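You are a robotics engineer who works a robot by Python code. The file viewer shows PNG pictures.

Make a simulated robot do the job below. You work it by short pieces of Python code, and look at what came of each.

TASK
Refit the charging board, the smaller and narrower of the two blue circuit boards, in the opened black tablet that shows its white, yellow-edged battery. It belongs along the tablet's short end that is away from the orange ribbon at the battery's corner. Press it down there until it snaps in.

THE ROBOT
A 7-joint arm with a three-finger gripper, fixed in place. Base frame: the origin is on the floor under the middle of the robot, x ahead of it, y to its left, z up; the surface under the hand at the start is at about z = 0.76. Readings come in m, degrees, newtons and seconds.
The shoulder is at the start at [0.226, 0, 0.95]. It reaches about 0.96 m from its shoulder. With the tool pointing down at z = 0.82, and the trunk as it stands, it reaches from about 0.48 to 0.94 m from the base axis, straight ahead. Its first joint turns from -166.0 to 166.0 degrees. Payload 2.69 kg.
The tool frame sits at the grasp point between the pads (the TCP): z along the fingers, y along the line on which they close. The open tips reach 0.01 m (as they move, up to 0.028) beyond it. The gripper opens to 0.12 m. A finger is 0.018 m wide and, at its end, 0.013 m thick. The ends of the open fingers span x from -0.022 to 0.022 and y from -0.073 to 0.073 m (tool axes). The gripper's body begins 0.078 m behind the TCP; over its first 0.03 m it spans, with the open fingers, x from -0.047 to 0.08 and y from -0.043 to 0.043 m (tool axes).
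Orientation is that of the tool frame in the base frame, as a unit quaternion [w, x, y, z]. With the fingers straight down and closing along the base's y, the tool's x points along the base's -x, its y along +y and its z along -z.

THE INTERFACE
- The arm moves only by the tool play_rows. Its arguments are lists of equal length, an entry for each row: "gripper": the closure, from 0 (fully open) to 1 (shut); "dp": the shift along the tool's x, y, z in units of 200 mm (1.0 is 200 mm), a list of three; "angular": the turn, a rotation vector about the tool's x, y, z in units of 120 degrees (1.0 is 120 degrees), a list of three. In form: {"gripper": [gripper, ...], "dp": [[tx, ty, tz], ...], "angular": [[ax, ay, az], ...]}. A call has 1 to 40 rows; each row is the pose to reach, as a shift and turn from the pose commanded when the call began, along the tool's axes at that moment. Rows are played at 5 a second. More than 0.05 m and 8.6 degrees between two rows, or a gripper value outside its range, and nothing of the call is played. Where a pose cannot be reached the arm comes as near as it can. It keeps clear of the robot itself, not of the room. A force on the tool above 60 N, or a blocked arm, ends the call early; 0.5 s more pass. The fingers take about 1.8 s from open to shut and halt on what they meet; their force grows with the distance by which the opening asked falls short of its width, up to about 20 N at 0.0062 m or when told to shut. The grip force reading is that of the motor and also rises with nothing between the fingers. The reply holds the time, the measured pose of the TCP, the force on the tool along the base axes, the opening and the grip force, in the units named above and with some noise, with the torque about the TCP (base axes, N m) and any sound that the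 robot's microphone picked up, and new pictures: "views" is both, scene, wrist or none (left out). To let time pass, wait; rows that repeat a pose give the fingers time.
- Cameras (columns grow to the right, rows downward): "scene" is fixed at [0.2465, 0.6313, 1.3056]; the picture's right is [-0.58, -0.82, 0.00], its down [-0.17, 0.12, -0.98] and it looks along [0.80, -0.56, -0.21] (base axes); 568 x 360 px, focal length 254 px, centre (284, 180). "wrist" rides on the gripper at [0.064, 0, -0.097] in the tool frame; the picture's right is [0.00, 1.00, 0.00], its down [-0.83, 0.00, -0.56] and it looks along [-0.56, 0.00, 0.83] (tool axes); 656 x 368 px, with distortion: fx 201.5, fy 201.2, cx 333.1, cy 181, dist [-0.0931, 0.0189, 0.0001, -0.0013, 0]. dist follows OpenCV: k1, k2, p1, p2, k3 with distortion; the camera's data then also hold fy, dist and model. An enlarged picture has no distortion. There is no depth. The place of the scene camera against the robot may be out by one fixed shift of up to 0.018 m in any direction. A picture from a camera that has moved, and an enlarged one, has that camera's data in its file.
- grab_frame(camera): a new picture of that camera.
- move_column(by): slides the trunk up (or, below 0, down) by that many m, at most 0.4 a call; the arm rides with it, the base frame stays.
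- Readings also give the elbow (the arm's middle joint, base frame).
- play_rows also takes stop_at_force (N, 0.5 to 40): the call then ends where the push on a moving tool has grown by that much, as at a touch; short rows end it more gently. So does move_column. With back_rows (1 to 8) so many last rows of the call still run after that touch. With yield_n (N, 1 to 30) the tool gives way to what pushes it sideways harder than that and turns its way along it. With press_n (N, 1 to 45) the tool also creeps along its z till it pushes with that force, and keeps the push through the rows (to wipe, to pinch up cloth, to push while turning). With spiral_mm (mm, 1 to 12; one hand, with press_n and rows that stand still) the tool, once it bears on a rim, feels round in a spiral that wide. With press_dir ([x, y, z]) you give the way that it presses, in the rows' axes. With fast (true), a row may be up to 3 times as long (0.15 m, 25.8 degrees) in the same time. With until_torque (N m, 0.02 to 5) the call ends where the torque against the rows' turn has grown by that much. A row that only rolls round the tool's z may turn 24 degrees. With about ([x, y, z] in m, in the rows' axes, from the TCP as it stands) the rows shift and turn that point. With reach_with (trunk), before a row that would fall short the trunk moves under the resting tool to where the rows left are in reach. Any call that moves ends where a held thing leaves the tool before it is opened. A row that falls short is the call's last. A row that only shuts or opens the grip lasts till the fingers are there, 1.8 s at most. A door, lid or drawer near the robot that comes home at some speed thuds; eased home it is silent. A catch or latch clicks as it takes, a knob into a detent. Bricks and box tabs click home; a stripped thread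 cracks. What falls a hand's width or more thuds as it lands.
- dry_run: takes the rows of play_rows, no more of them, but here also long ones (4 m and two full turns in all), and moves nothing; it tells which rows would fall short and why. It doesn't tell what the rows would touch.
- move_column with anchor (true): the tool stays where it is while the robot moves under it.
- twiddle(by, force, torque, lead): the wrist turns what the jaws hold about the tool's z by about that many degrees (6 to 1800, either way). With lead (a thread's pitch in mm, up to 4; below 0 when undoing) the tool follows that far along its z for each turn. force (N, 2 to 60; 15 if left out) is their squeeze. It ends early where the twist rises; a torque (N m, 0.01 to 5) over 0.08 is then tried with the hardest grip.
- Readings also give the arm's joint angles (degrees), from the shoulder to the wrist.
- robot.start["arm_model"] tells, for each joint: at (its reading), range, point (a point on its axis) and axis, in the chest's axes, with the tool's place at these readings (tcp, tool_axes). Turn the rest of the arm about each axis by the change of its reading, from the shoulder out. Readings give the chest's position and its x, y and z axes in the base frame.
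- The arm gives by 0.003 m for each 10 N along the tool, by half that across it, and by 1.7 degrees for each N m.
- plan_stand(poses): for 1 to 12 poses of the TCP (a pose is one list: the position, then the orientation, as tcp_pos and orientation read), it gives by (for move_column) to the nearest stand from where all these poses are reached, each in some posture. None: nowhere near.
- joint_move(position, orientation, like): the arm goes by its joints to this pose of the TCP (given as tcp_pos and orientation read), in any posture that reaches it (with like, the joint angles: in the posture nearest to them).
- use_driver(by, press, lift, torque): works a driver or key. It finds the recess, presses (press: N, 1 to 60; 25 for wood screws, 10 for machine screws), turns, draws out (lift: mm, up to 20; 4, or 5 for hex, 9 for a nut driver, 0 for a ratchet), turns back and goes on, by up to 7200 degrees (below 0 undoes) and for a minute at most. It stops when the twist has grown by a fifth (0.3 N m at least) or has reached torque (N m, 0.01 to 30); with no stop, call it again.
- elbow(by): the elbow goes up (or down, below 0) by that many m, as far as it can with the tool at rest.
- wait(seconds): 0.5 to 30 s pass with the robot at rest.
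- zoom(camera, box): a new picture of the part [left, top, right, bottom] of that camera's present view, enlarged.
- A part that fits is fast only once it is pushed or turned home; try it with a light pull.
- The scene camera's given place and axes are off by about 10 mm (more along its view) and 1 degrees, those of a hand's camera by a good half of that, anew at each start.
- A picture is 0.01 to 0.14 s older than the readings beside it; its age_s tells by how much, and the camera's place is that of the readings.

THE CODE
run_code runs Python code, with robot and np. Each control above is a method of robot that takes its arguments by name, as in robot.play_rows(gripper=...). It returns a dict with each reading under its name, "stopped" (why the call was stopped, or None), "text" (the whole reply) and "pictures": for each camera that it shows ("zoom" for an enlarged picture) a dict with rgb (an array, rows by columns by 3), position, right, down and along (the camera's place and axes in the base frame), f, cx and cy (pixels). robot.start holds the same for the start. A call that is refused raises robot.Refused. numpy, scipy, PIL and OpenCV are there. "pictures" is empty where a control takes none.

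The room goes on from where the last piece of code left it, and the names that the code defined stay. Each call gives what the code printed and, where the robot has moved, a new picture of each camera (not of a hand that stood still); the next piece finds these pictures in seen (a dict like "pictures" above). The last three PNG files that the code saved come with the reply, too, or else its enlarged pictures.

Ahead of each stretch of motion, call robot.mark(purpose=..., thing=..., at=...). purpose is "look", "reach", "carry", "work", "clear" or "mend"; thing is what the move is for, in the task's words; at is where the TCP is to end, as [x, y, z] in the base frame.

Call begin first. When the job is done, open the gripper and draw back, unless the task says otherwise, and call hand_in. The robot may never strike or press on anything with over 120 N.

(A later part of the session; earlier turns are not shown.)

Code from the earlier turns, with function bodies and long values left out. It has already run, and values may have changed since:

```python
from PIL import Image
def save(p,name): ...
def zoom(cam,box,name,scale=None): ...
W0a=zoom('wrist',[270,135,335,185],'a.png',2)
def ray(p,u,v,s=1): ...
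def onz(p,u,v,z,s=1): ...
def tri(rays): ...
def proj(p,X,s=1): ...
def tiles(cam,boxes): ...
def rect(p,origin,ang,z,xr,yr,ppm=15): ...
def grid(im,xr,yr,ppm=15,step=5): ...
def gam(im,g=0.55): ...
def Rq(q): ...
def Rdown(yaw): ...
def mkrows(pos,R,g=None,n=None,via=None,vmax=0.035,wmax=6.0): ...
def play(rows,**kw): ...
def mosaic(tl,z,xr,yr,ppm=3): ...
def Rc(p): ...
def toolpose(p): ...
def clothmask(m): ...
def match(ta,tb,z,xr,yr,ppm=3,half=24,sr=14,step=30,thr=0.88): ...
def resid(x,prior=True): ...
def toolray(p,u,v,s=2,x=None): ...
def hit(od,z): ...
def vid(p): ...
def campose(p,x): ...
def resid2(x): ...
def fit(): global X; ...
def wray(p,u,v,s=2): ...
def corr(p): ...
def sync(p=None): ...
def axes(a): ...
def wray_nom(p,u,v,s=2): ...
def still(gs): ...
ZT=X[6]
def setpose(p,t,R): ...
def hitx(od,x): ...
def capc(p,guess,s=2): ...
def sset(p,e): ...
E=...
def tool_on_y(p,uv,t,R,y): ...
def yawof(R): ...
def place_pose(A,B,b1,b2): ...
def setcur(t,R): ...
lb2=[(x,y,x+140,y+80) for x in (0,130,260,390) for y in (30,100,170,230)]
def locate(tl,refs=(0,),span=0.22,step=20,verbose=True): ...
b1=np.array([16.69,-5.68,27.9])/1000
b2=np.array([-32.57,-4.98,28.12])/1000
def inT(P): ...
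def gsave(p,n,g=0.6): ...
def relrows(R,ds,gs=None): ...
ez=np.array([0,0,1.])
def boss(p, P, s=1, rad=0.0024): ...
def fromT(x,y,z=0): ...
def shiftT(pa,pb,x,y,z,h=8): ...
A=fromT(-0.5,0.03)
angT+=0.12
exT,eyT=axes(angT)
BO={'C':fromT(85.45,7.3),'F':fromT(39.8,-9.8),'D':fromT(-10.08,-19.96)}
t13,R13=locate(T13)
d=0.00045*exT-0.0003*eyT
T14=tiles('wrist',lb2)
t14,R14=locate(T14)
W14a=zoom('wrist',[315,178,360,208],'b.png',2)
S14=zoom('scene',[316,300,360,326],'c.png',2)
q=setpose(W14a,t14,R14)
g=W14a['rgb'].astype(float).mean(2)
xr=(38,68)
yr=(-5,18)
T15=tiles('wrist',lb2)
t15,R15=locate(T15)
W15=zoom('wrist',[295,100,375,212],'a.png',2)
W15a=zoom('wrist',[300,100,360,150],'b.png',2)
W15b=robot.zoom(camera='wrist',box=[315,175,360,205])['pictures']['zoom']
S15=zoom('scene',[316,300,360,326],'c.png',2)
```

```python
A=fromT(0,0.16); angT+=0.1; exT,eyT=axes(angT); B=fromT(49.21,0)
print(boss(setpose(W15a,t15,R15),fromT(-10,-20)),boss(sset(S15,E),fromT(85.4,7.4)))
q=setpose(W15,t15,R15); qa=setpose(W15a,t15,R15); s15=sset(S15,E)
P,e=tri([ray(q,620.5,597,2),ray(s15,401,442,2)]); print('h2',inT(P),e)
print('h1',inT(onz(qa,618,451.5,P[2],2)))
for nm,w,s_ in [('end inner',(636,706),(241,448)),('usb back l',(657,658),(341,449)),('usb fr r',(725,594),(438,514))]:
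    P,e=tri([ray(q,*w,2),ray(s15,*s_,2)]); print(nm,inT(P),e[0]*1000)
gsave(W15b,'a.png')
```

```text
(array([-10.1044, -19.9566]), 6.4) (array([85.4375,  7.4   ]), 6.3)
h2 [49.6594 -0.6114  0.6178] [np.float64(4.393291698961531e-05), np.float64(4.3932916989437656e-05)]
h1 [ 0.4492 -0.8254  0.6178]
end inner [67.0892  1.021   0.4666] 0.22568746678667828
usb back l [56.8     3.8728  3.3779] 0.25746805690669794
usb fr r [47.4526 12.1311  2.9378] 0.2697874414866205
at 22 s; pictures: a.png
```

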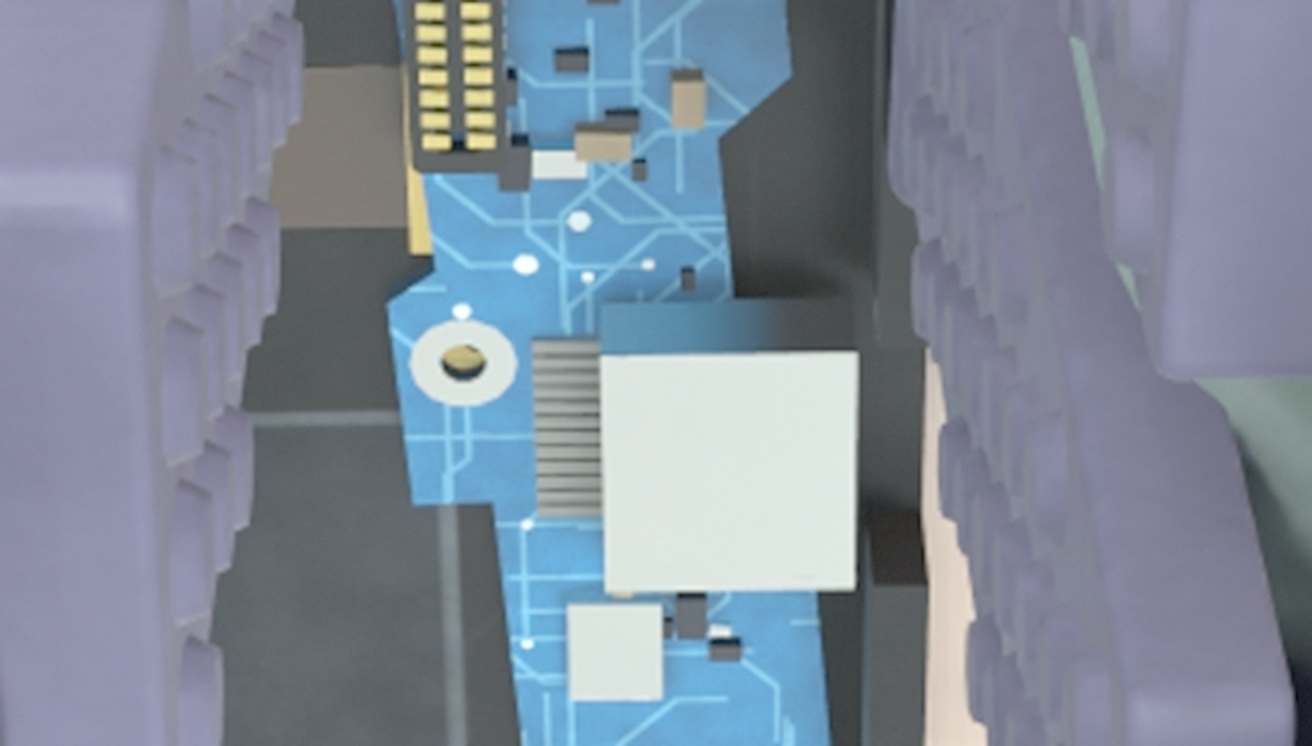

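```python
print([inT(hit(wray(W0a,*uv),ZT+0.003)) for uv in[(925,225),(1310,480)]], inT(t15))
goal=fromT(27,18.0); goal[2]=0.7945
D_=goal-t15; dxy=D_*[1,1,0]
robot.mark(purpose='work',thing='charging board',at=[goal[0],goal[1],0.791])
r=play(relrows(R15,[ez*0.003,ez*0.0045+0.15*dxy,ez*0.0045+0.55*dxy,ez*0.004+0.92*dxy,ez*0.0025+dxy,D_]))
T16=tiles('wrist',lb2); t16,R16=locate(T16); print(inT(t16))
W16=zoom('wrist',[275,90,375,212],'a.png',2)
S16=zoom('scene',[312,300,360,330],'c.png',2)
gsave(W16,'a.png');gsave(S16,'c.png')
```

```text
[array([51.8107, 43.9728, -0.0224]), array([119.8453,  45.7094,  -0.0224])] [17.2613  5.0574 32.3328]
time_s: 23.5
tcp_pos: [0.6417, 0.1705, 0.7934]
orientation: [0.0, -0.432, 0.902, 0.001]
ft_force: [0.8, -0.5, 0.4]
ft_torque: [-0.01, -0.02, 0.02]
finger_gap: 0.0164
grasp_force: 0.1
joint angles: [34.7, 95.5, -81.5, 113.1, -81.6, 95.6, -152.0]
elbow: [0.5426, -0.177, 0.9899]
joints allow a turn about the tool's z of: [330.0, -20.0]
trunk travel left (down, up): [-0.526, 0.087]
chest position: [0.1264, 0.0001, 0.9487]
chest axes: [[1.0, 0.0, -0.0001], [0.0, 1.0, 0.0001], [0.0001, -0.0001, 1.0]]
n 114 rms mm 0.07762162424460665 corr [ 1.4881  0.1928  0.6011  0.3865 -0.6503 -0.969 ] 
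 t [642.1072 169.3527 794.4278] tilt [-0.0011  0.0001] yaw 51.160913701437565
[27.375  18.1717 31.9698]
a.png {'f': 601.8, 'cx': 352.7, 'cy': 279.3} (373, 656, 3)
c.png {'f': 3008.0, 'cx': -331.3, 'cy': -1417.5} (360, 568, 3)
at 24 s; pictures: scene, wrist, a.png, c.png
```

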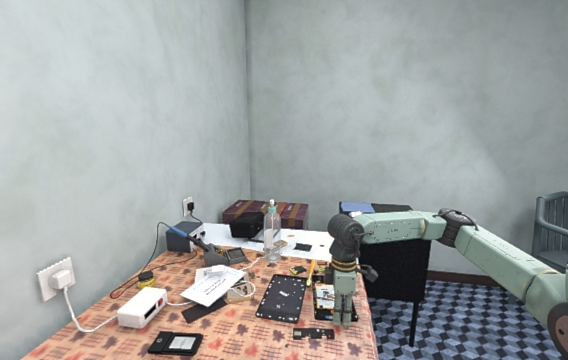

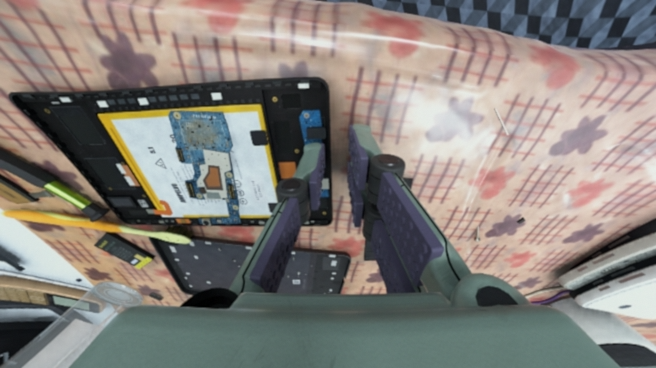

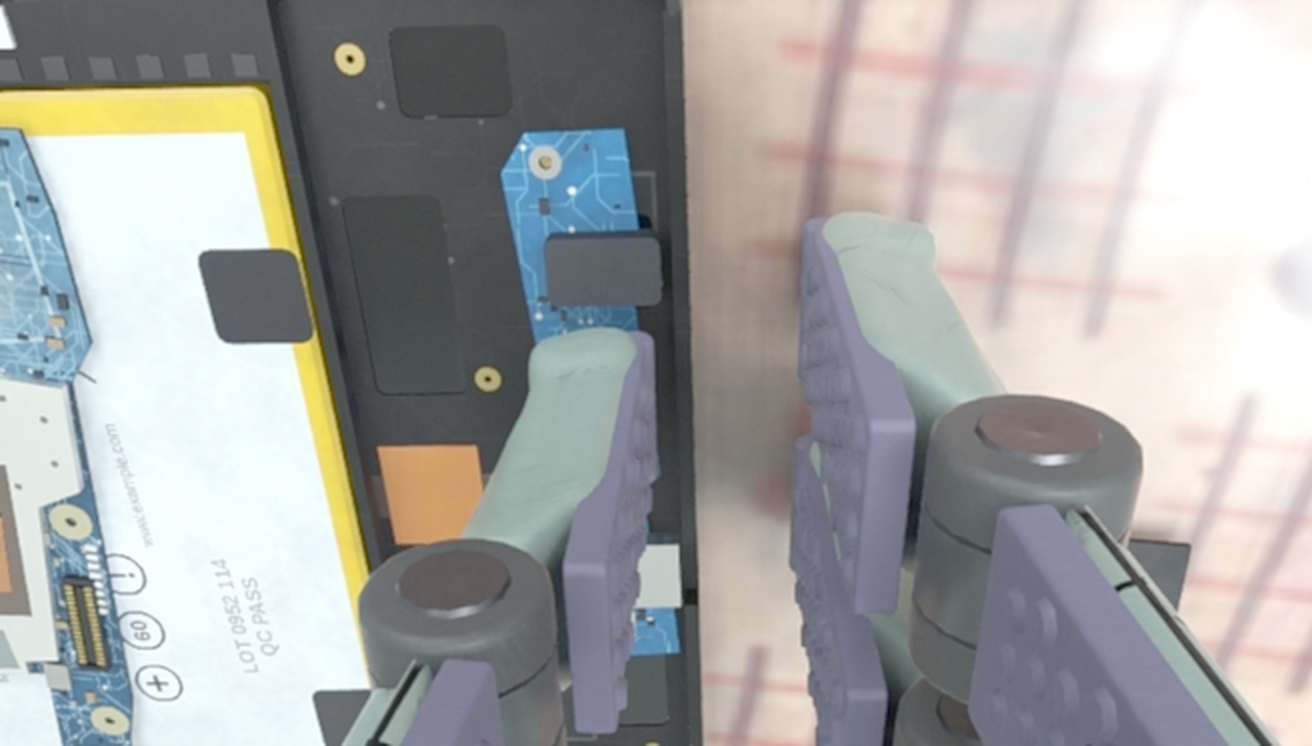

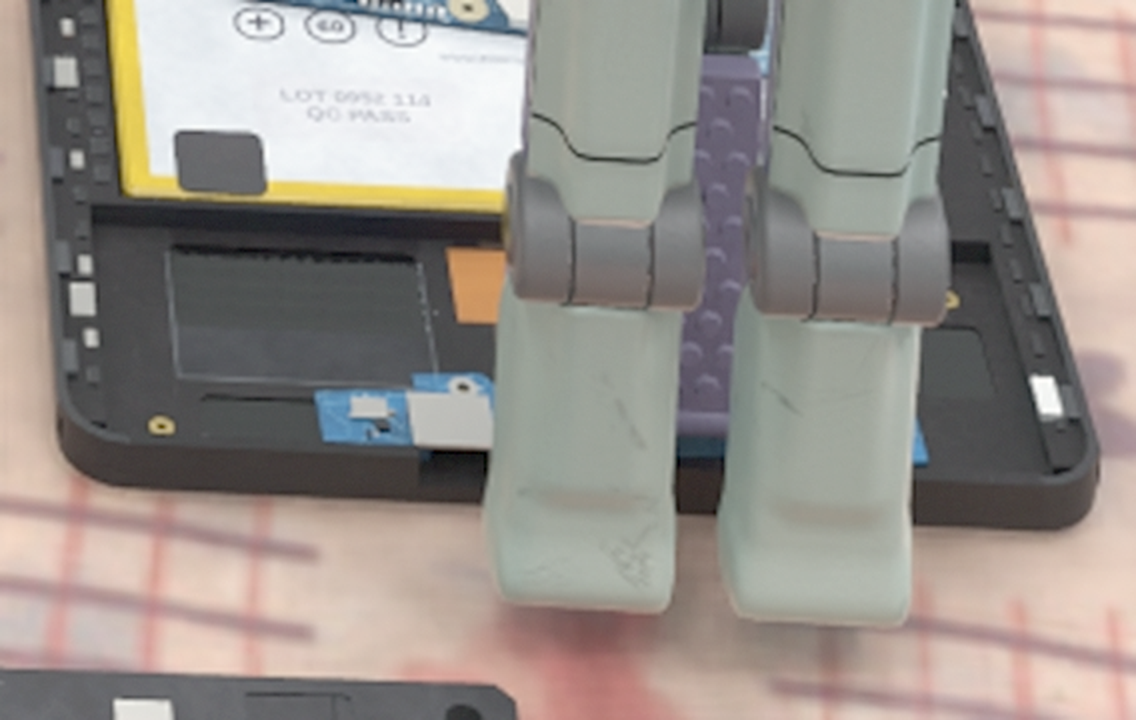

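```python
r=play(still([0.86]*8),press_n=10)
T17=tiles('wrist',lb2); t17,R17=locate(T17); print(inT(t17))
W17=zoom('wrist',[275,90,375,212],'a.png',2)
W17a=zoom('wrist',[270,90,340,140],'b.png',2)
S17=zoom('scene',[312,300,360,330],'c.png',2)
gsave(W17,'a.png');gsave(W17a,'b.png');gsave(S17,'c.png')
print(boss(setpose(W17a,t17,R17),fromT(-10,-20)),boss(sset(S17,E),fromT(85.4,7.4)))
```

```text
time_s: 25.3
tcp_pos: [0.6423, 0.1681, 0.7912]
orientation: [0.003, -0.431, 0.902, -0.001]
ft_force: [-0.6, -0.9, 8.6]
mean force: [0.06, -0.58, 7.99]
ft_torque: [-0.09, -0.08, -0.02]
finger_gap: 0.0158
grasp_force: 0.1
joint angles: [34.8, 95.3, -81.9, 113.3, -82.2, 95.3, -151.9]
elbow: [0.5396, -0.1778, 0.9866]
joints allow a turn about the tool's z of: [330.0, -20.0]
trunk travel left (down, up): [-0.526, 0.087]
chest position: [0.126, 0.0, 0.9489]
chest axes: [[1.0, 0.0, 0.0007], [0.0, 1.0, 0.0002], [-0.0007, -0.0002, 1.0]]
heard: snap
n 112 rms mm 0.0703417111990018 corr [ 0.5818 -0.1259 -0.4694  1.2265 -0.791  -0.8559] 
 t [642.3762 168.8681 791.0615] tilt [-0.0035 -0.0052] yaw 51.11130881416456
[27.1566 17.6624 28.6034]
a.png {'f': 601.8, 'cx': 352.7, 'cy': 279.3} (373, 656, 3)
b.png {'f': 1434.1, 'cx': 533.3, 'cy': 666.4} (373, 656, 3)
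c.png {'f': 3008.0, 'cx': -331.3, 'cy': -1417.5} (360, 568, 3)
(array([-10.0995, -19.9357]), 6.4) (array([85.4786,  7.1075]), 6.3)
at 25 s; pictures: scene, wrist, a.png, b.png, c.png
```

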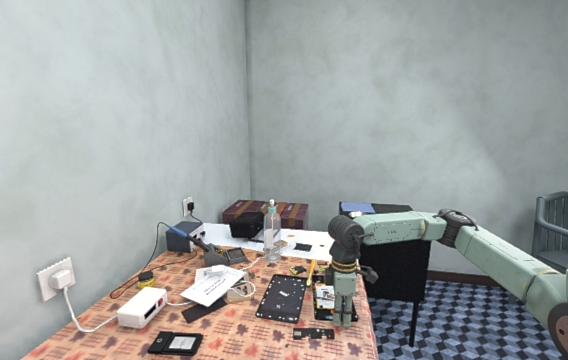

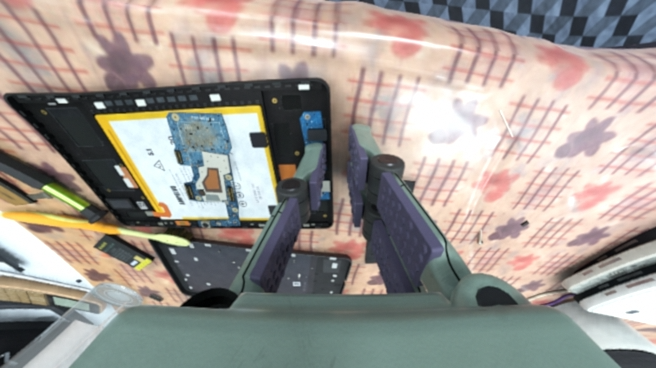

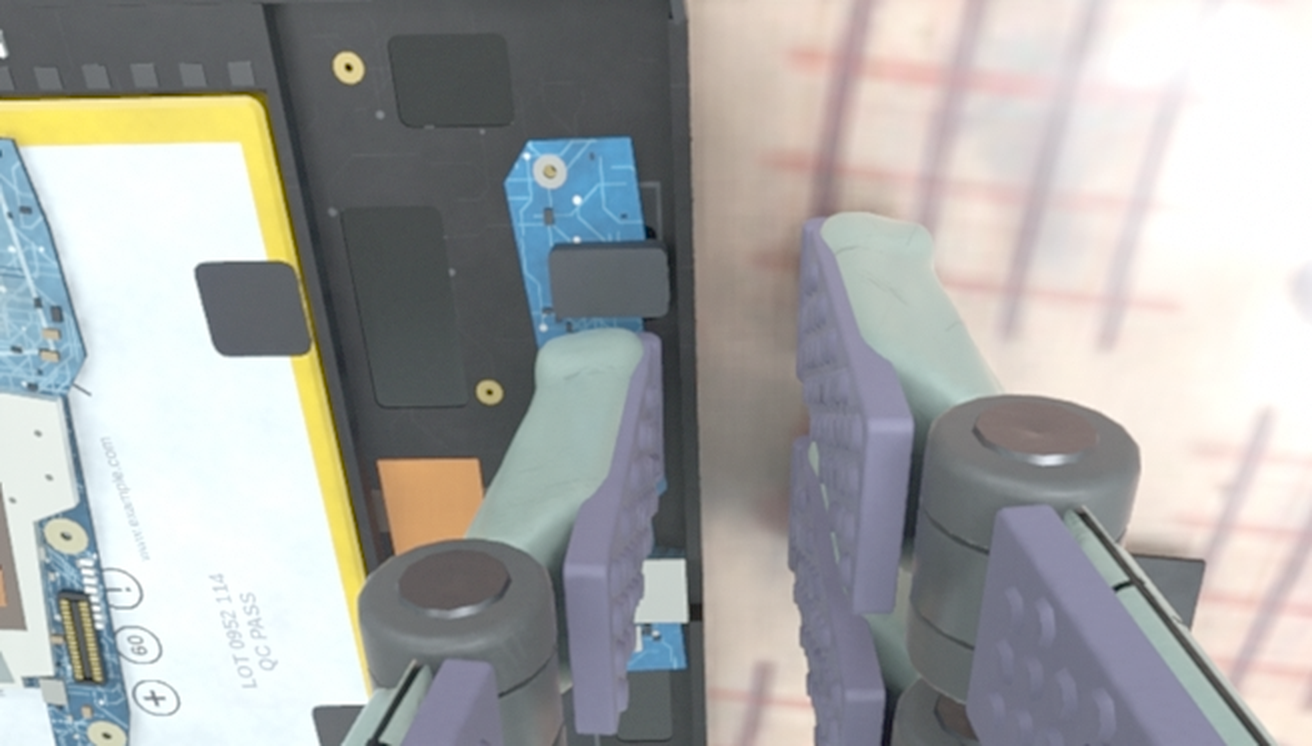

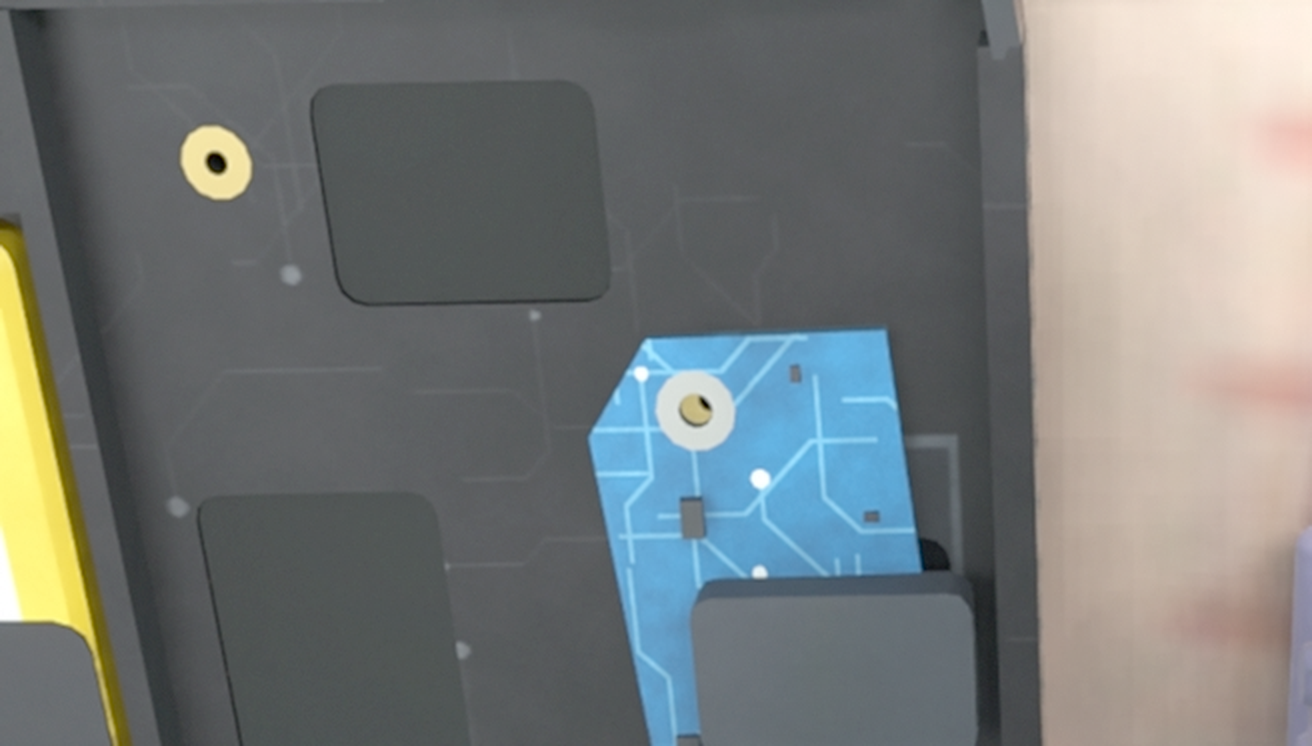

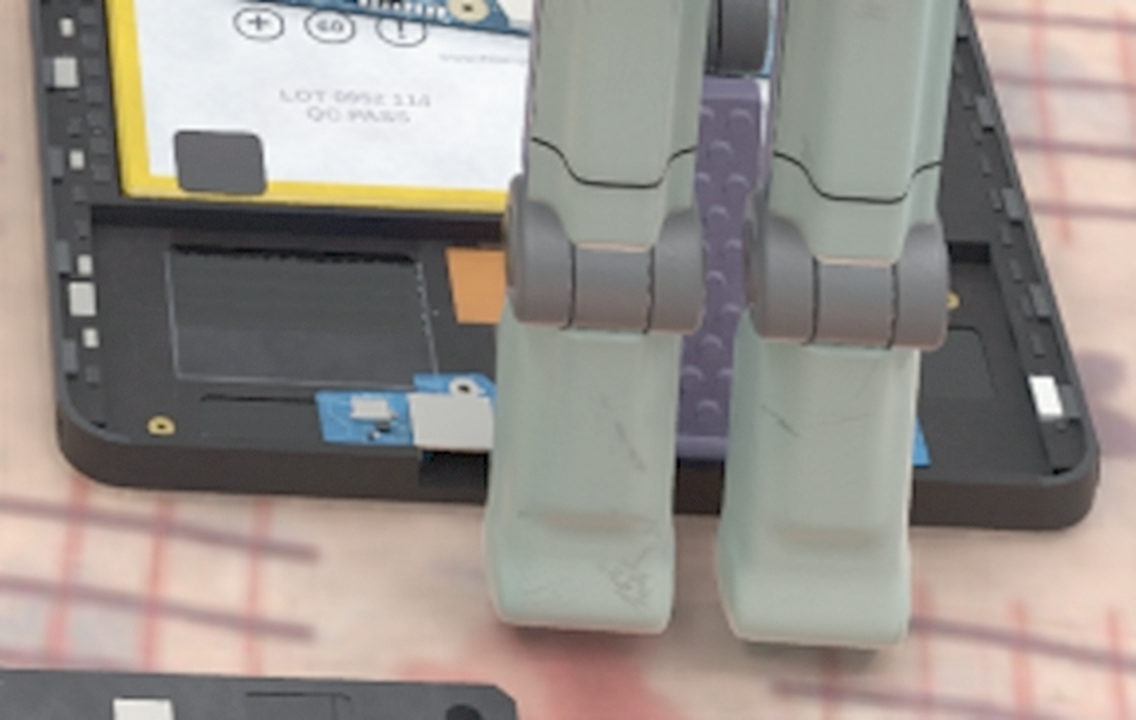

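```python
robot.mark(purpose='clear',thing='charging board',at=[0.6424,0.1689,0.835])
r=play(relrows(R17,[ez*z for z in(0.004,0.012,0.026,0.04,0.046)],[0.86,0.86,0.78,0.68,0.6]))
T18=tiles('wrist',lb2); t18,R18=locate(T18); print(inT(t18))
W18=zoom('wrist',[270,85,360,185],'a.png',2)
W18a=zoom('wrist',[285,92,330,122],'b.png',2)
W18b=robot.zoom(camera='wrist',box=[290,148,335,178])['pictures']['zoom']
S18=zoom('scene',[312,300,360,330],'c.png',2)
gsave(W18,'a.png',0.7);gsave(S18,'c.png',0.7)
Image.fromarray(gam(np.hstack([W18a['rgb'],W18b['rgb']]),0.7)).save('b.png')
print(boss(setpose(W18,t18,R18),fromT(-10,-20)),boss(sset(S18,E),fromT(85.4,7.4)))
```

```text
time_s: 26.7
tcp_pos: [0.6408, 0.1695, 0.8329]
orientation: [0.002, -0.432, 0.902, -0.001]
ft_force: [0.0, 0.7, 0.8]
ft_torque: [-0.01, 0.01, 0.01]
finger_gap: 0.0484
grasp_force: 0.1
joint angles: [34.4, 98.3, -77.7, 111.6, -77.9, 98.1, -152.2]
elbow: [0.5351, -0.1741, 1.0077]
joints allow a turn about the tool's z of: [330.0, -20.0]
trunk travel left (down, up): [-0.526, 0.087]
chest position: [0.1264, 0.0001, 0.9487]
chest axes: [[1.0, 0.0, 0.0], [0.0, 1.0, 0.0], [0.0, 0.0, 1.0]]
n 270 rms mm 0.07459789559695629 corr [ 0.722  -0.0834  0.5163 -1.9755  0.7832 -1.2765] 
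 t [641.8337 169.3298 832.3856] tilt [-0.0022 -0.0025] yaw 51.145543742449156
[27.1894 18.3739 69.9275]
a.png {'f': 729.2, 'cx': 395.4, 'cy': 358.4} (373, 656, 3)
b.png {'f': 2377.7, 'cx': 636.0, 'cy': 1075.7} (373, 656, 3)
c.png {'f': 3008.0, 'cx': -331.3, 'cy': -1417.5} (360, 568, 3)
(array([-10.0734, -19.9961]), 6.9) (array([85.4916,  7.0654]), 6.3)
at 27 s; pictures: scene, wrist, a.png, c.png, b.png
```

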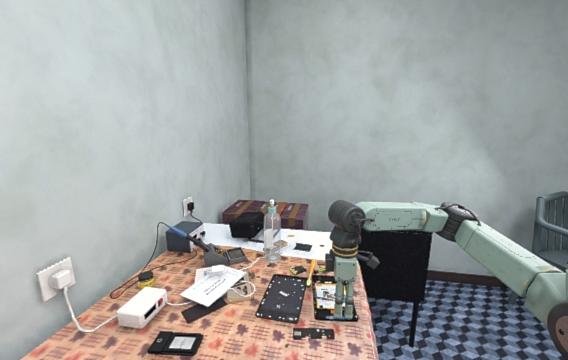

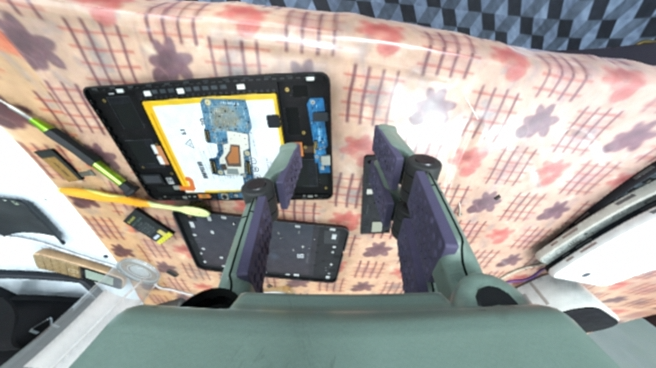

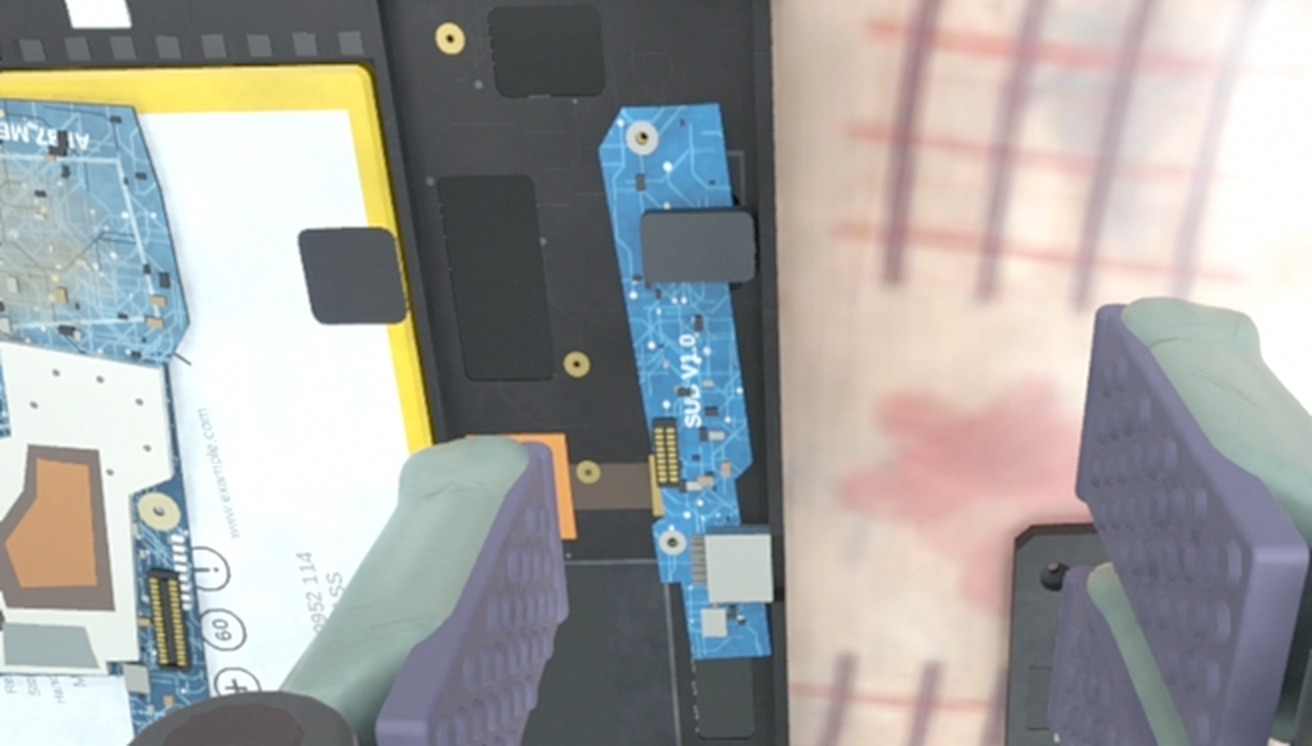

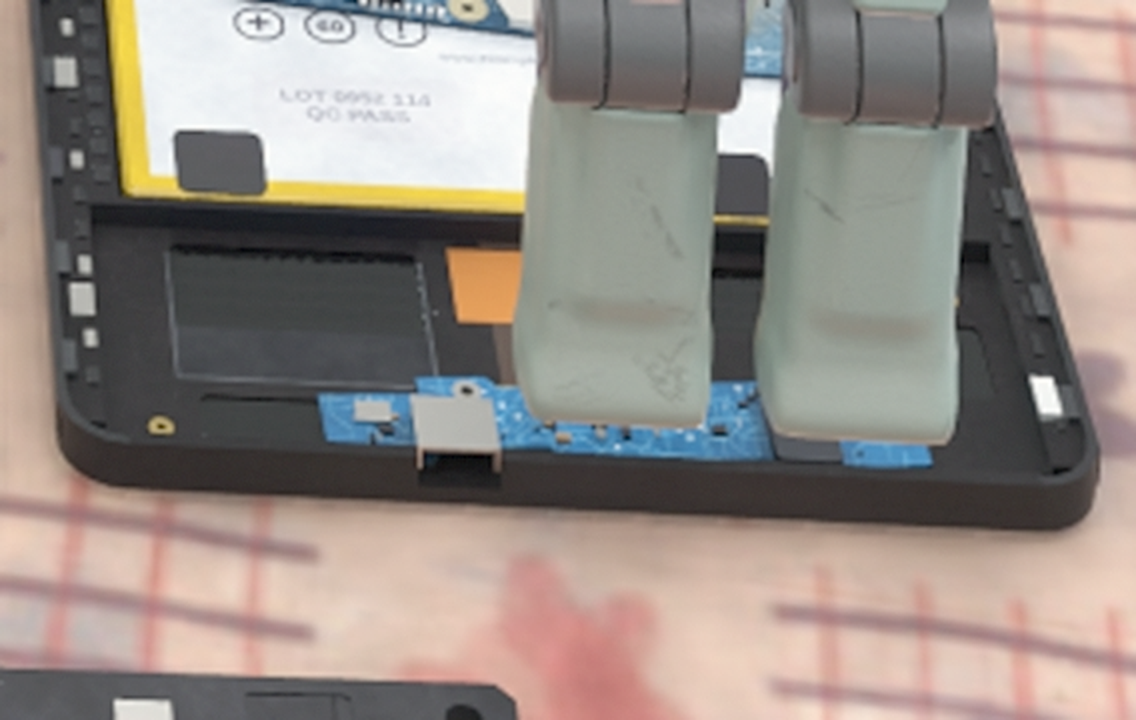

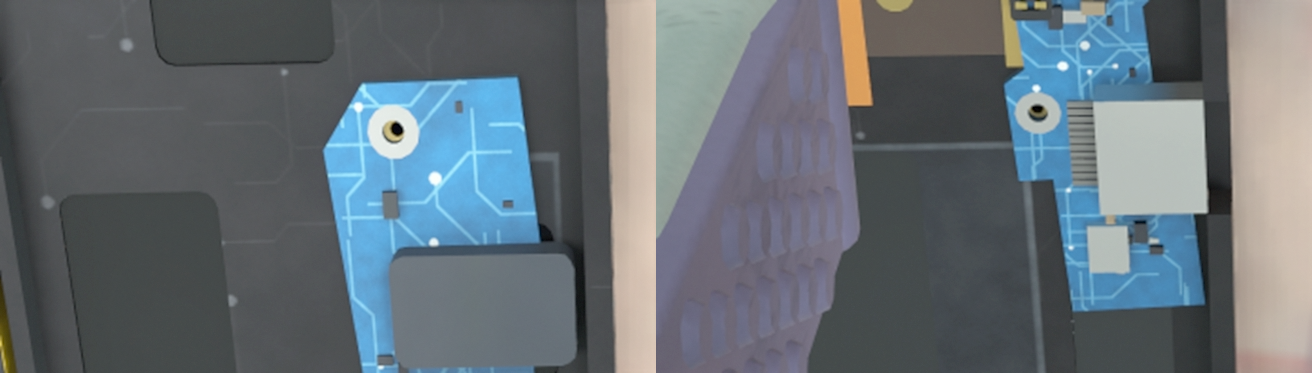

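```python
setcur(t18,R18); tgt=t18+[0,0,0.09]
robot.mark(purpose='clear',thing='charging board',at=tgt.tolist())
r=play(mkrows(tgt,None,g=0.0,n=7))
Sf=zoom('scene',[220,250,380,360],'a.png',2)
Sg=zoom('scene',[305,295,365,330],'b.png',2)
```

```text
time_s: 28.5
tcp_pos: [0.6432, 0.1704, 0.9208]
orientation: [0.002, -0.432, 0.902, 0.0]
ft_force: [-0.9, -0.4, -0.1]
ft_torque: [0.0, 0.02, 0.0]
finger_gap: 0.1203
grasp_force: 0.1
joint angles: [33.0, 104.7, -69.7, 105.0, -70.1, 104.8, -153.9]
elbow: [0.5328, -0.1601, 1.0513]
joints allow a turn about the tool's z of: [330.0, -20.0]
trunk travel left (down, up): [-0.526, 0.087]
chest position: [0.1264, 0.0001, 0.9487]
chest axes: [[1.0, 0.0, 0.0], [0.0, 1.0, 0.0], [0.0, 0.0, 1.0]]
a.png {'f': 831.9, 'cx': 231.6, 'cy': -229.1} (360, 568, 3)
b.png {'f': 2406.4, 'cx': -198.8, 'cy': -1074.3} (360, 568, 3)
at 29 s; pictures: scene, wrist, a.png, b.png
```

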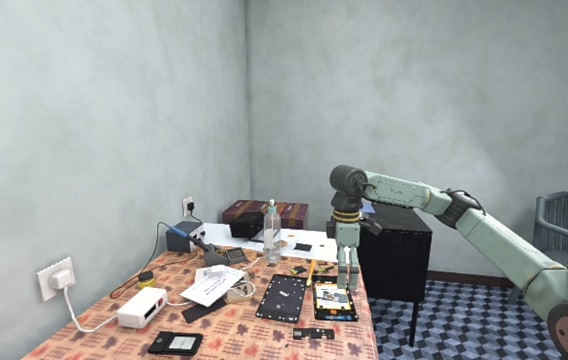

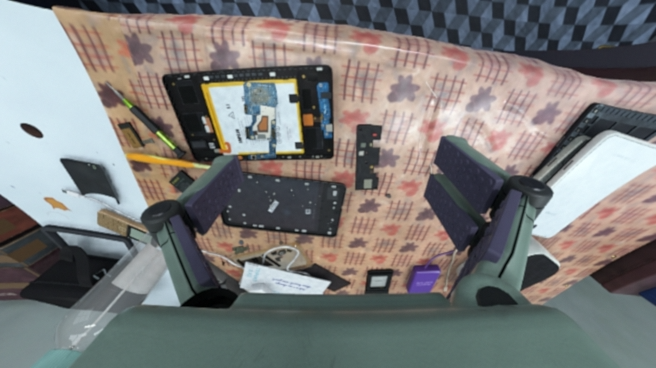

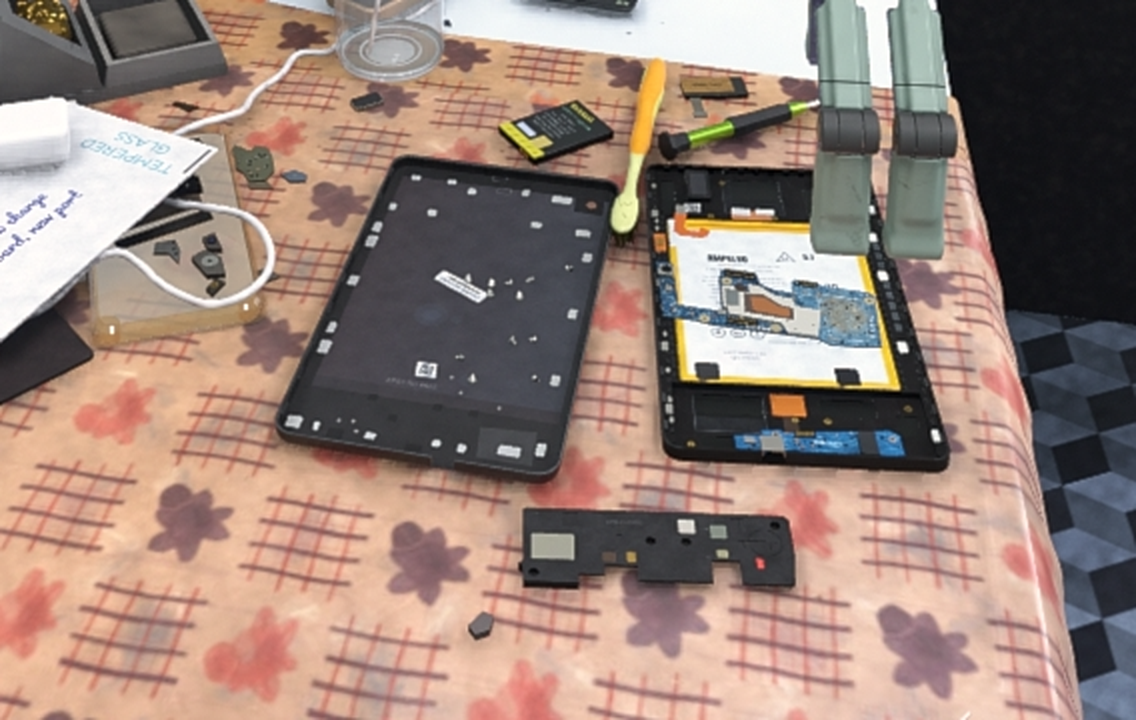

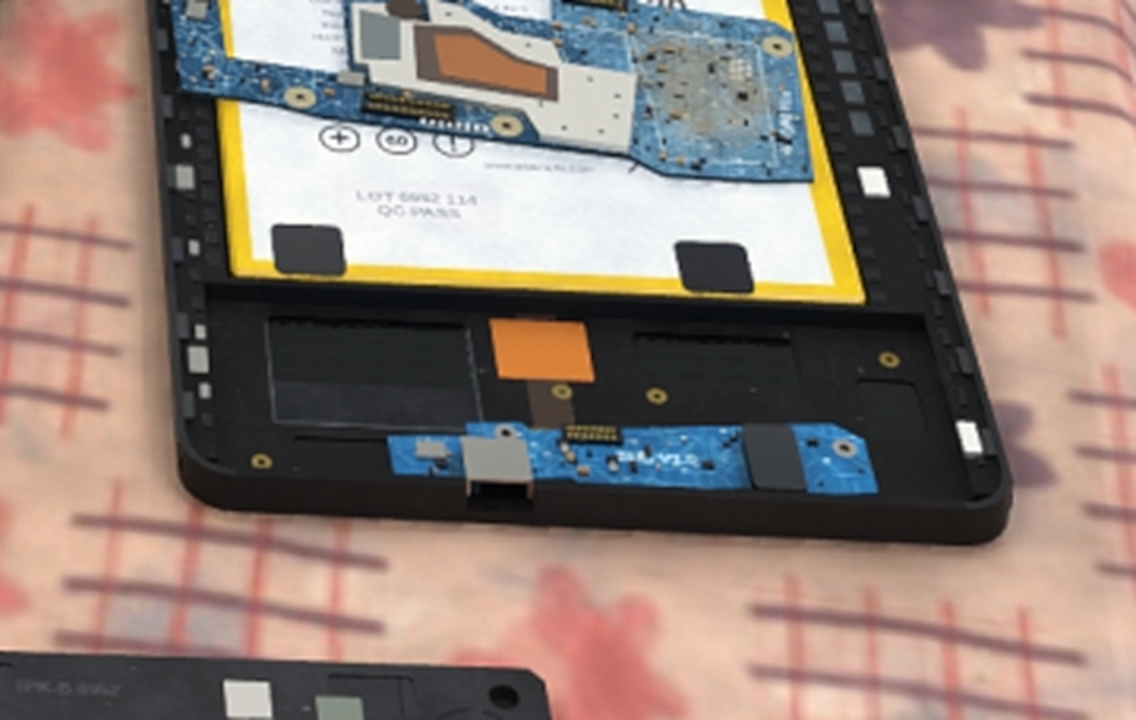

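Request:
hand_in()

```text
Handed in.
```

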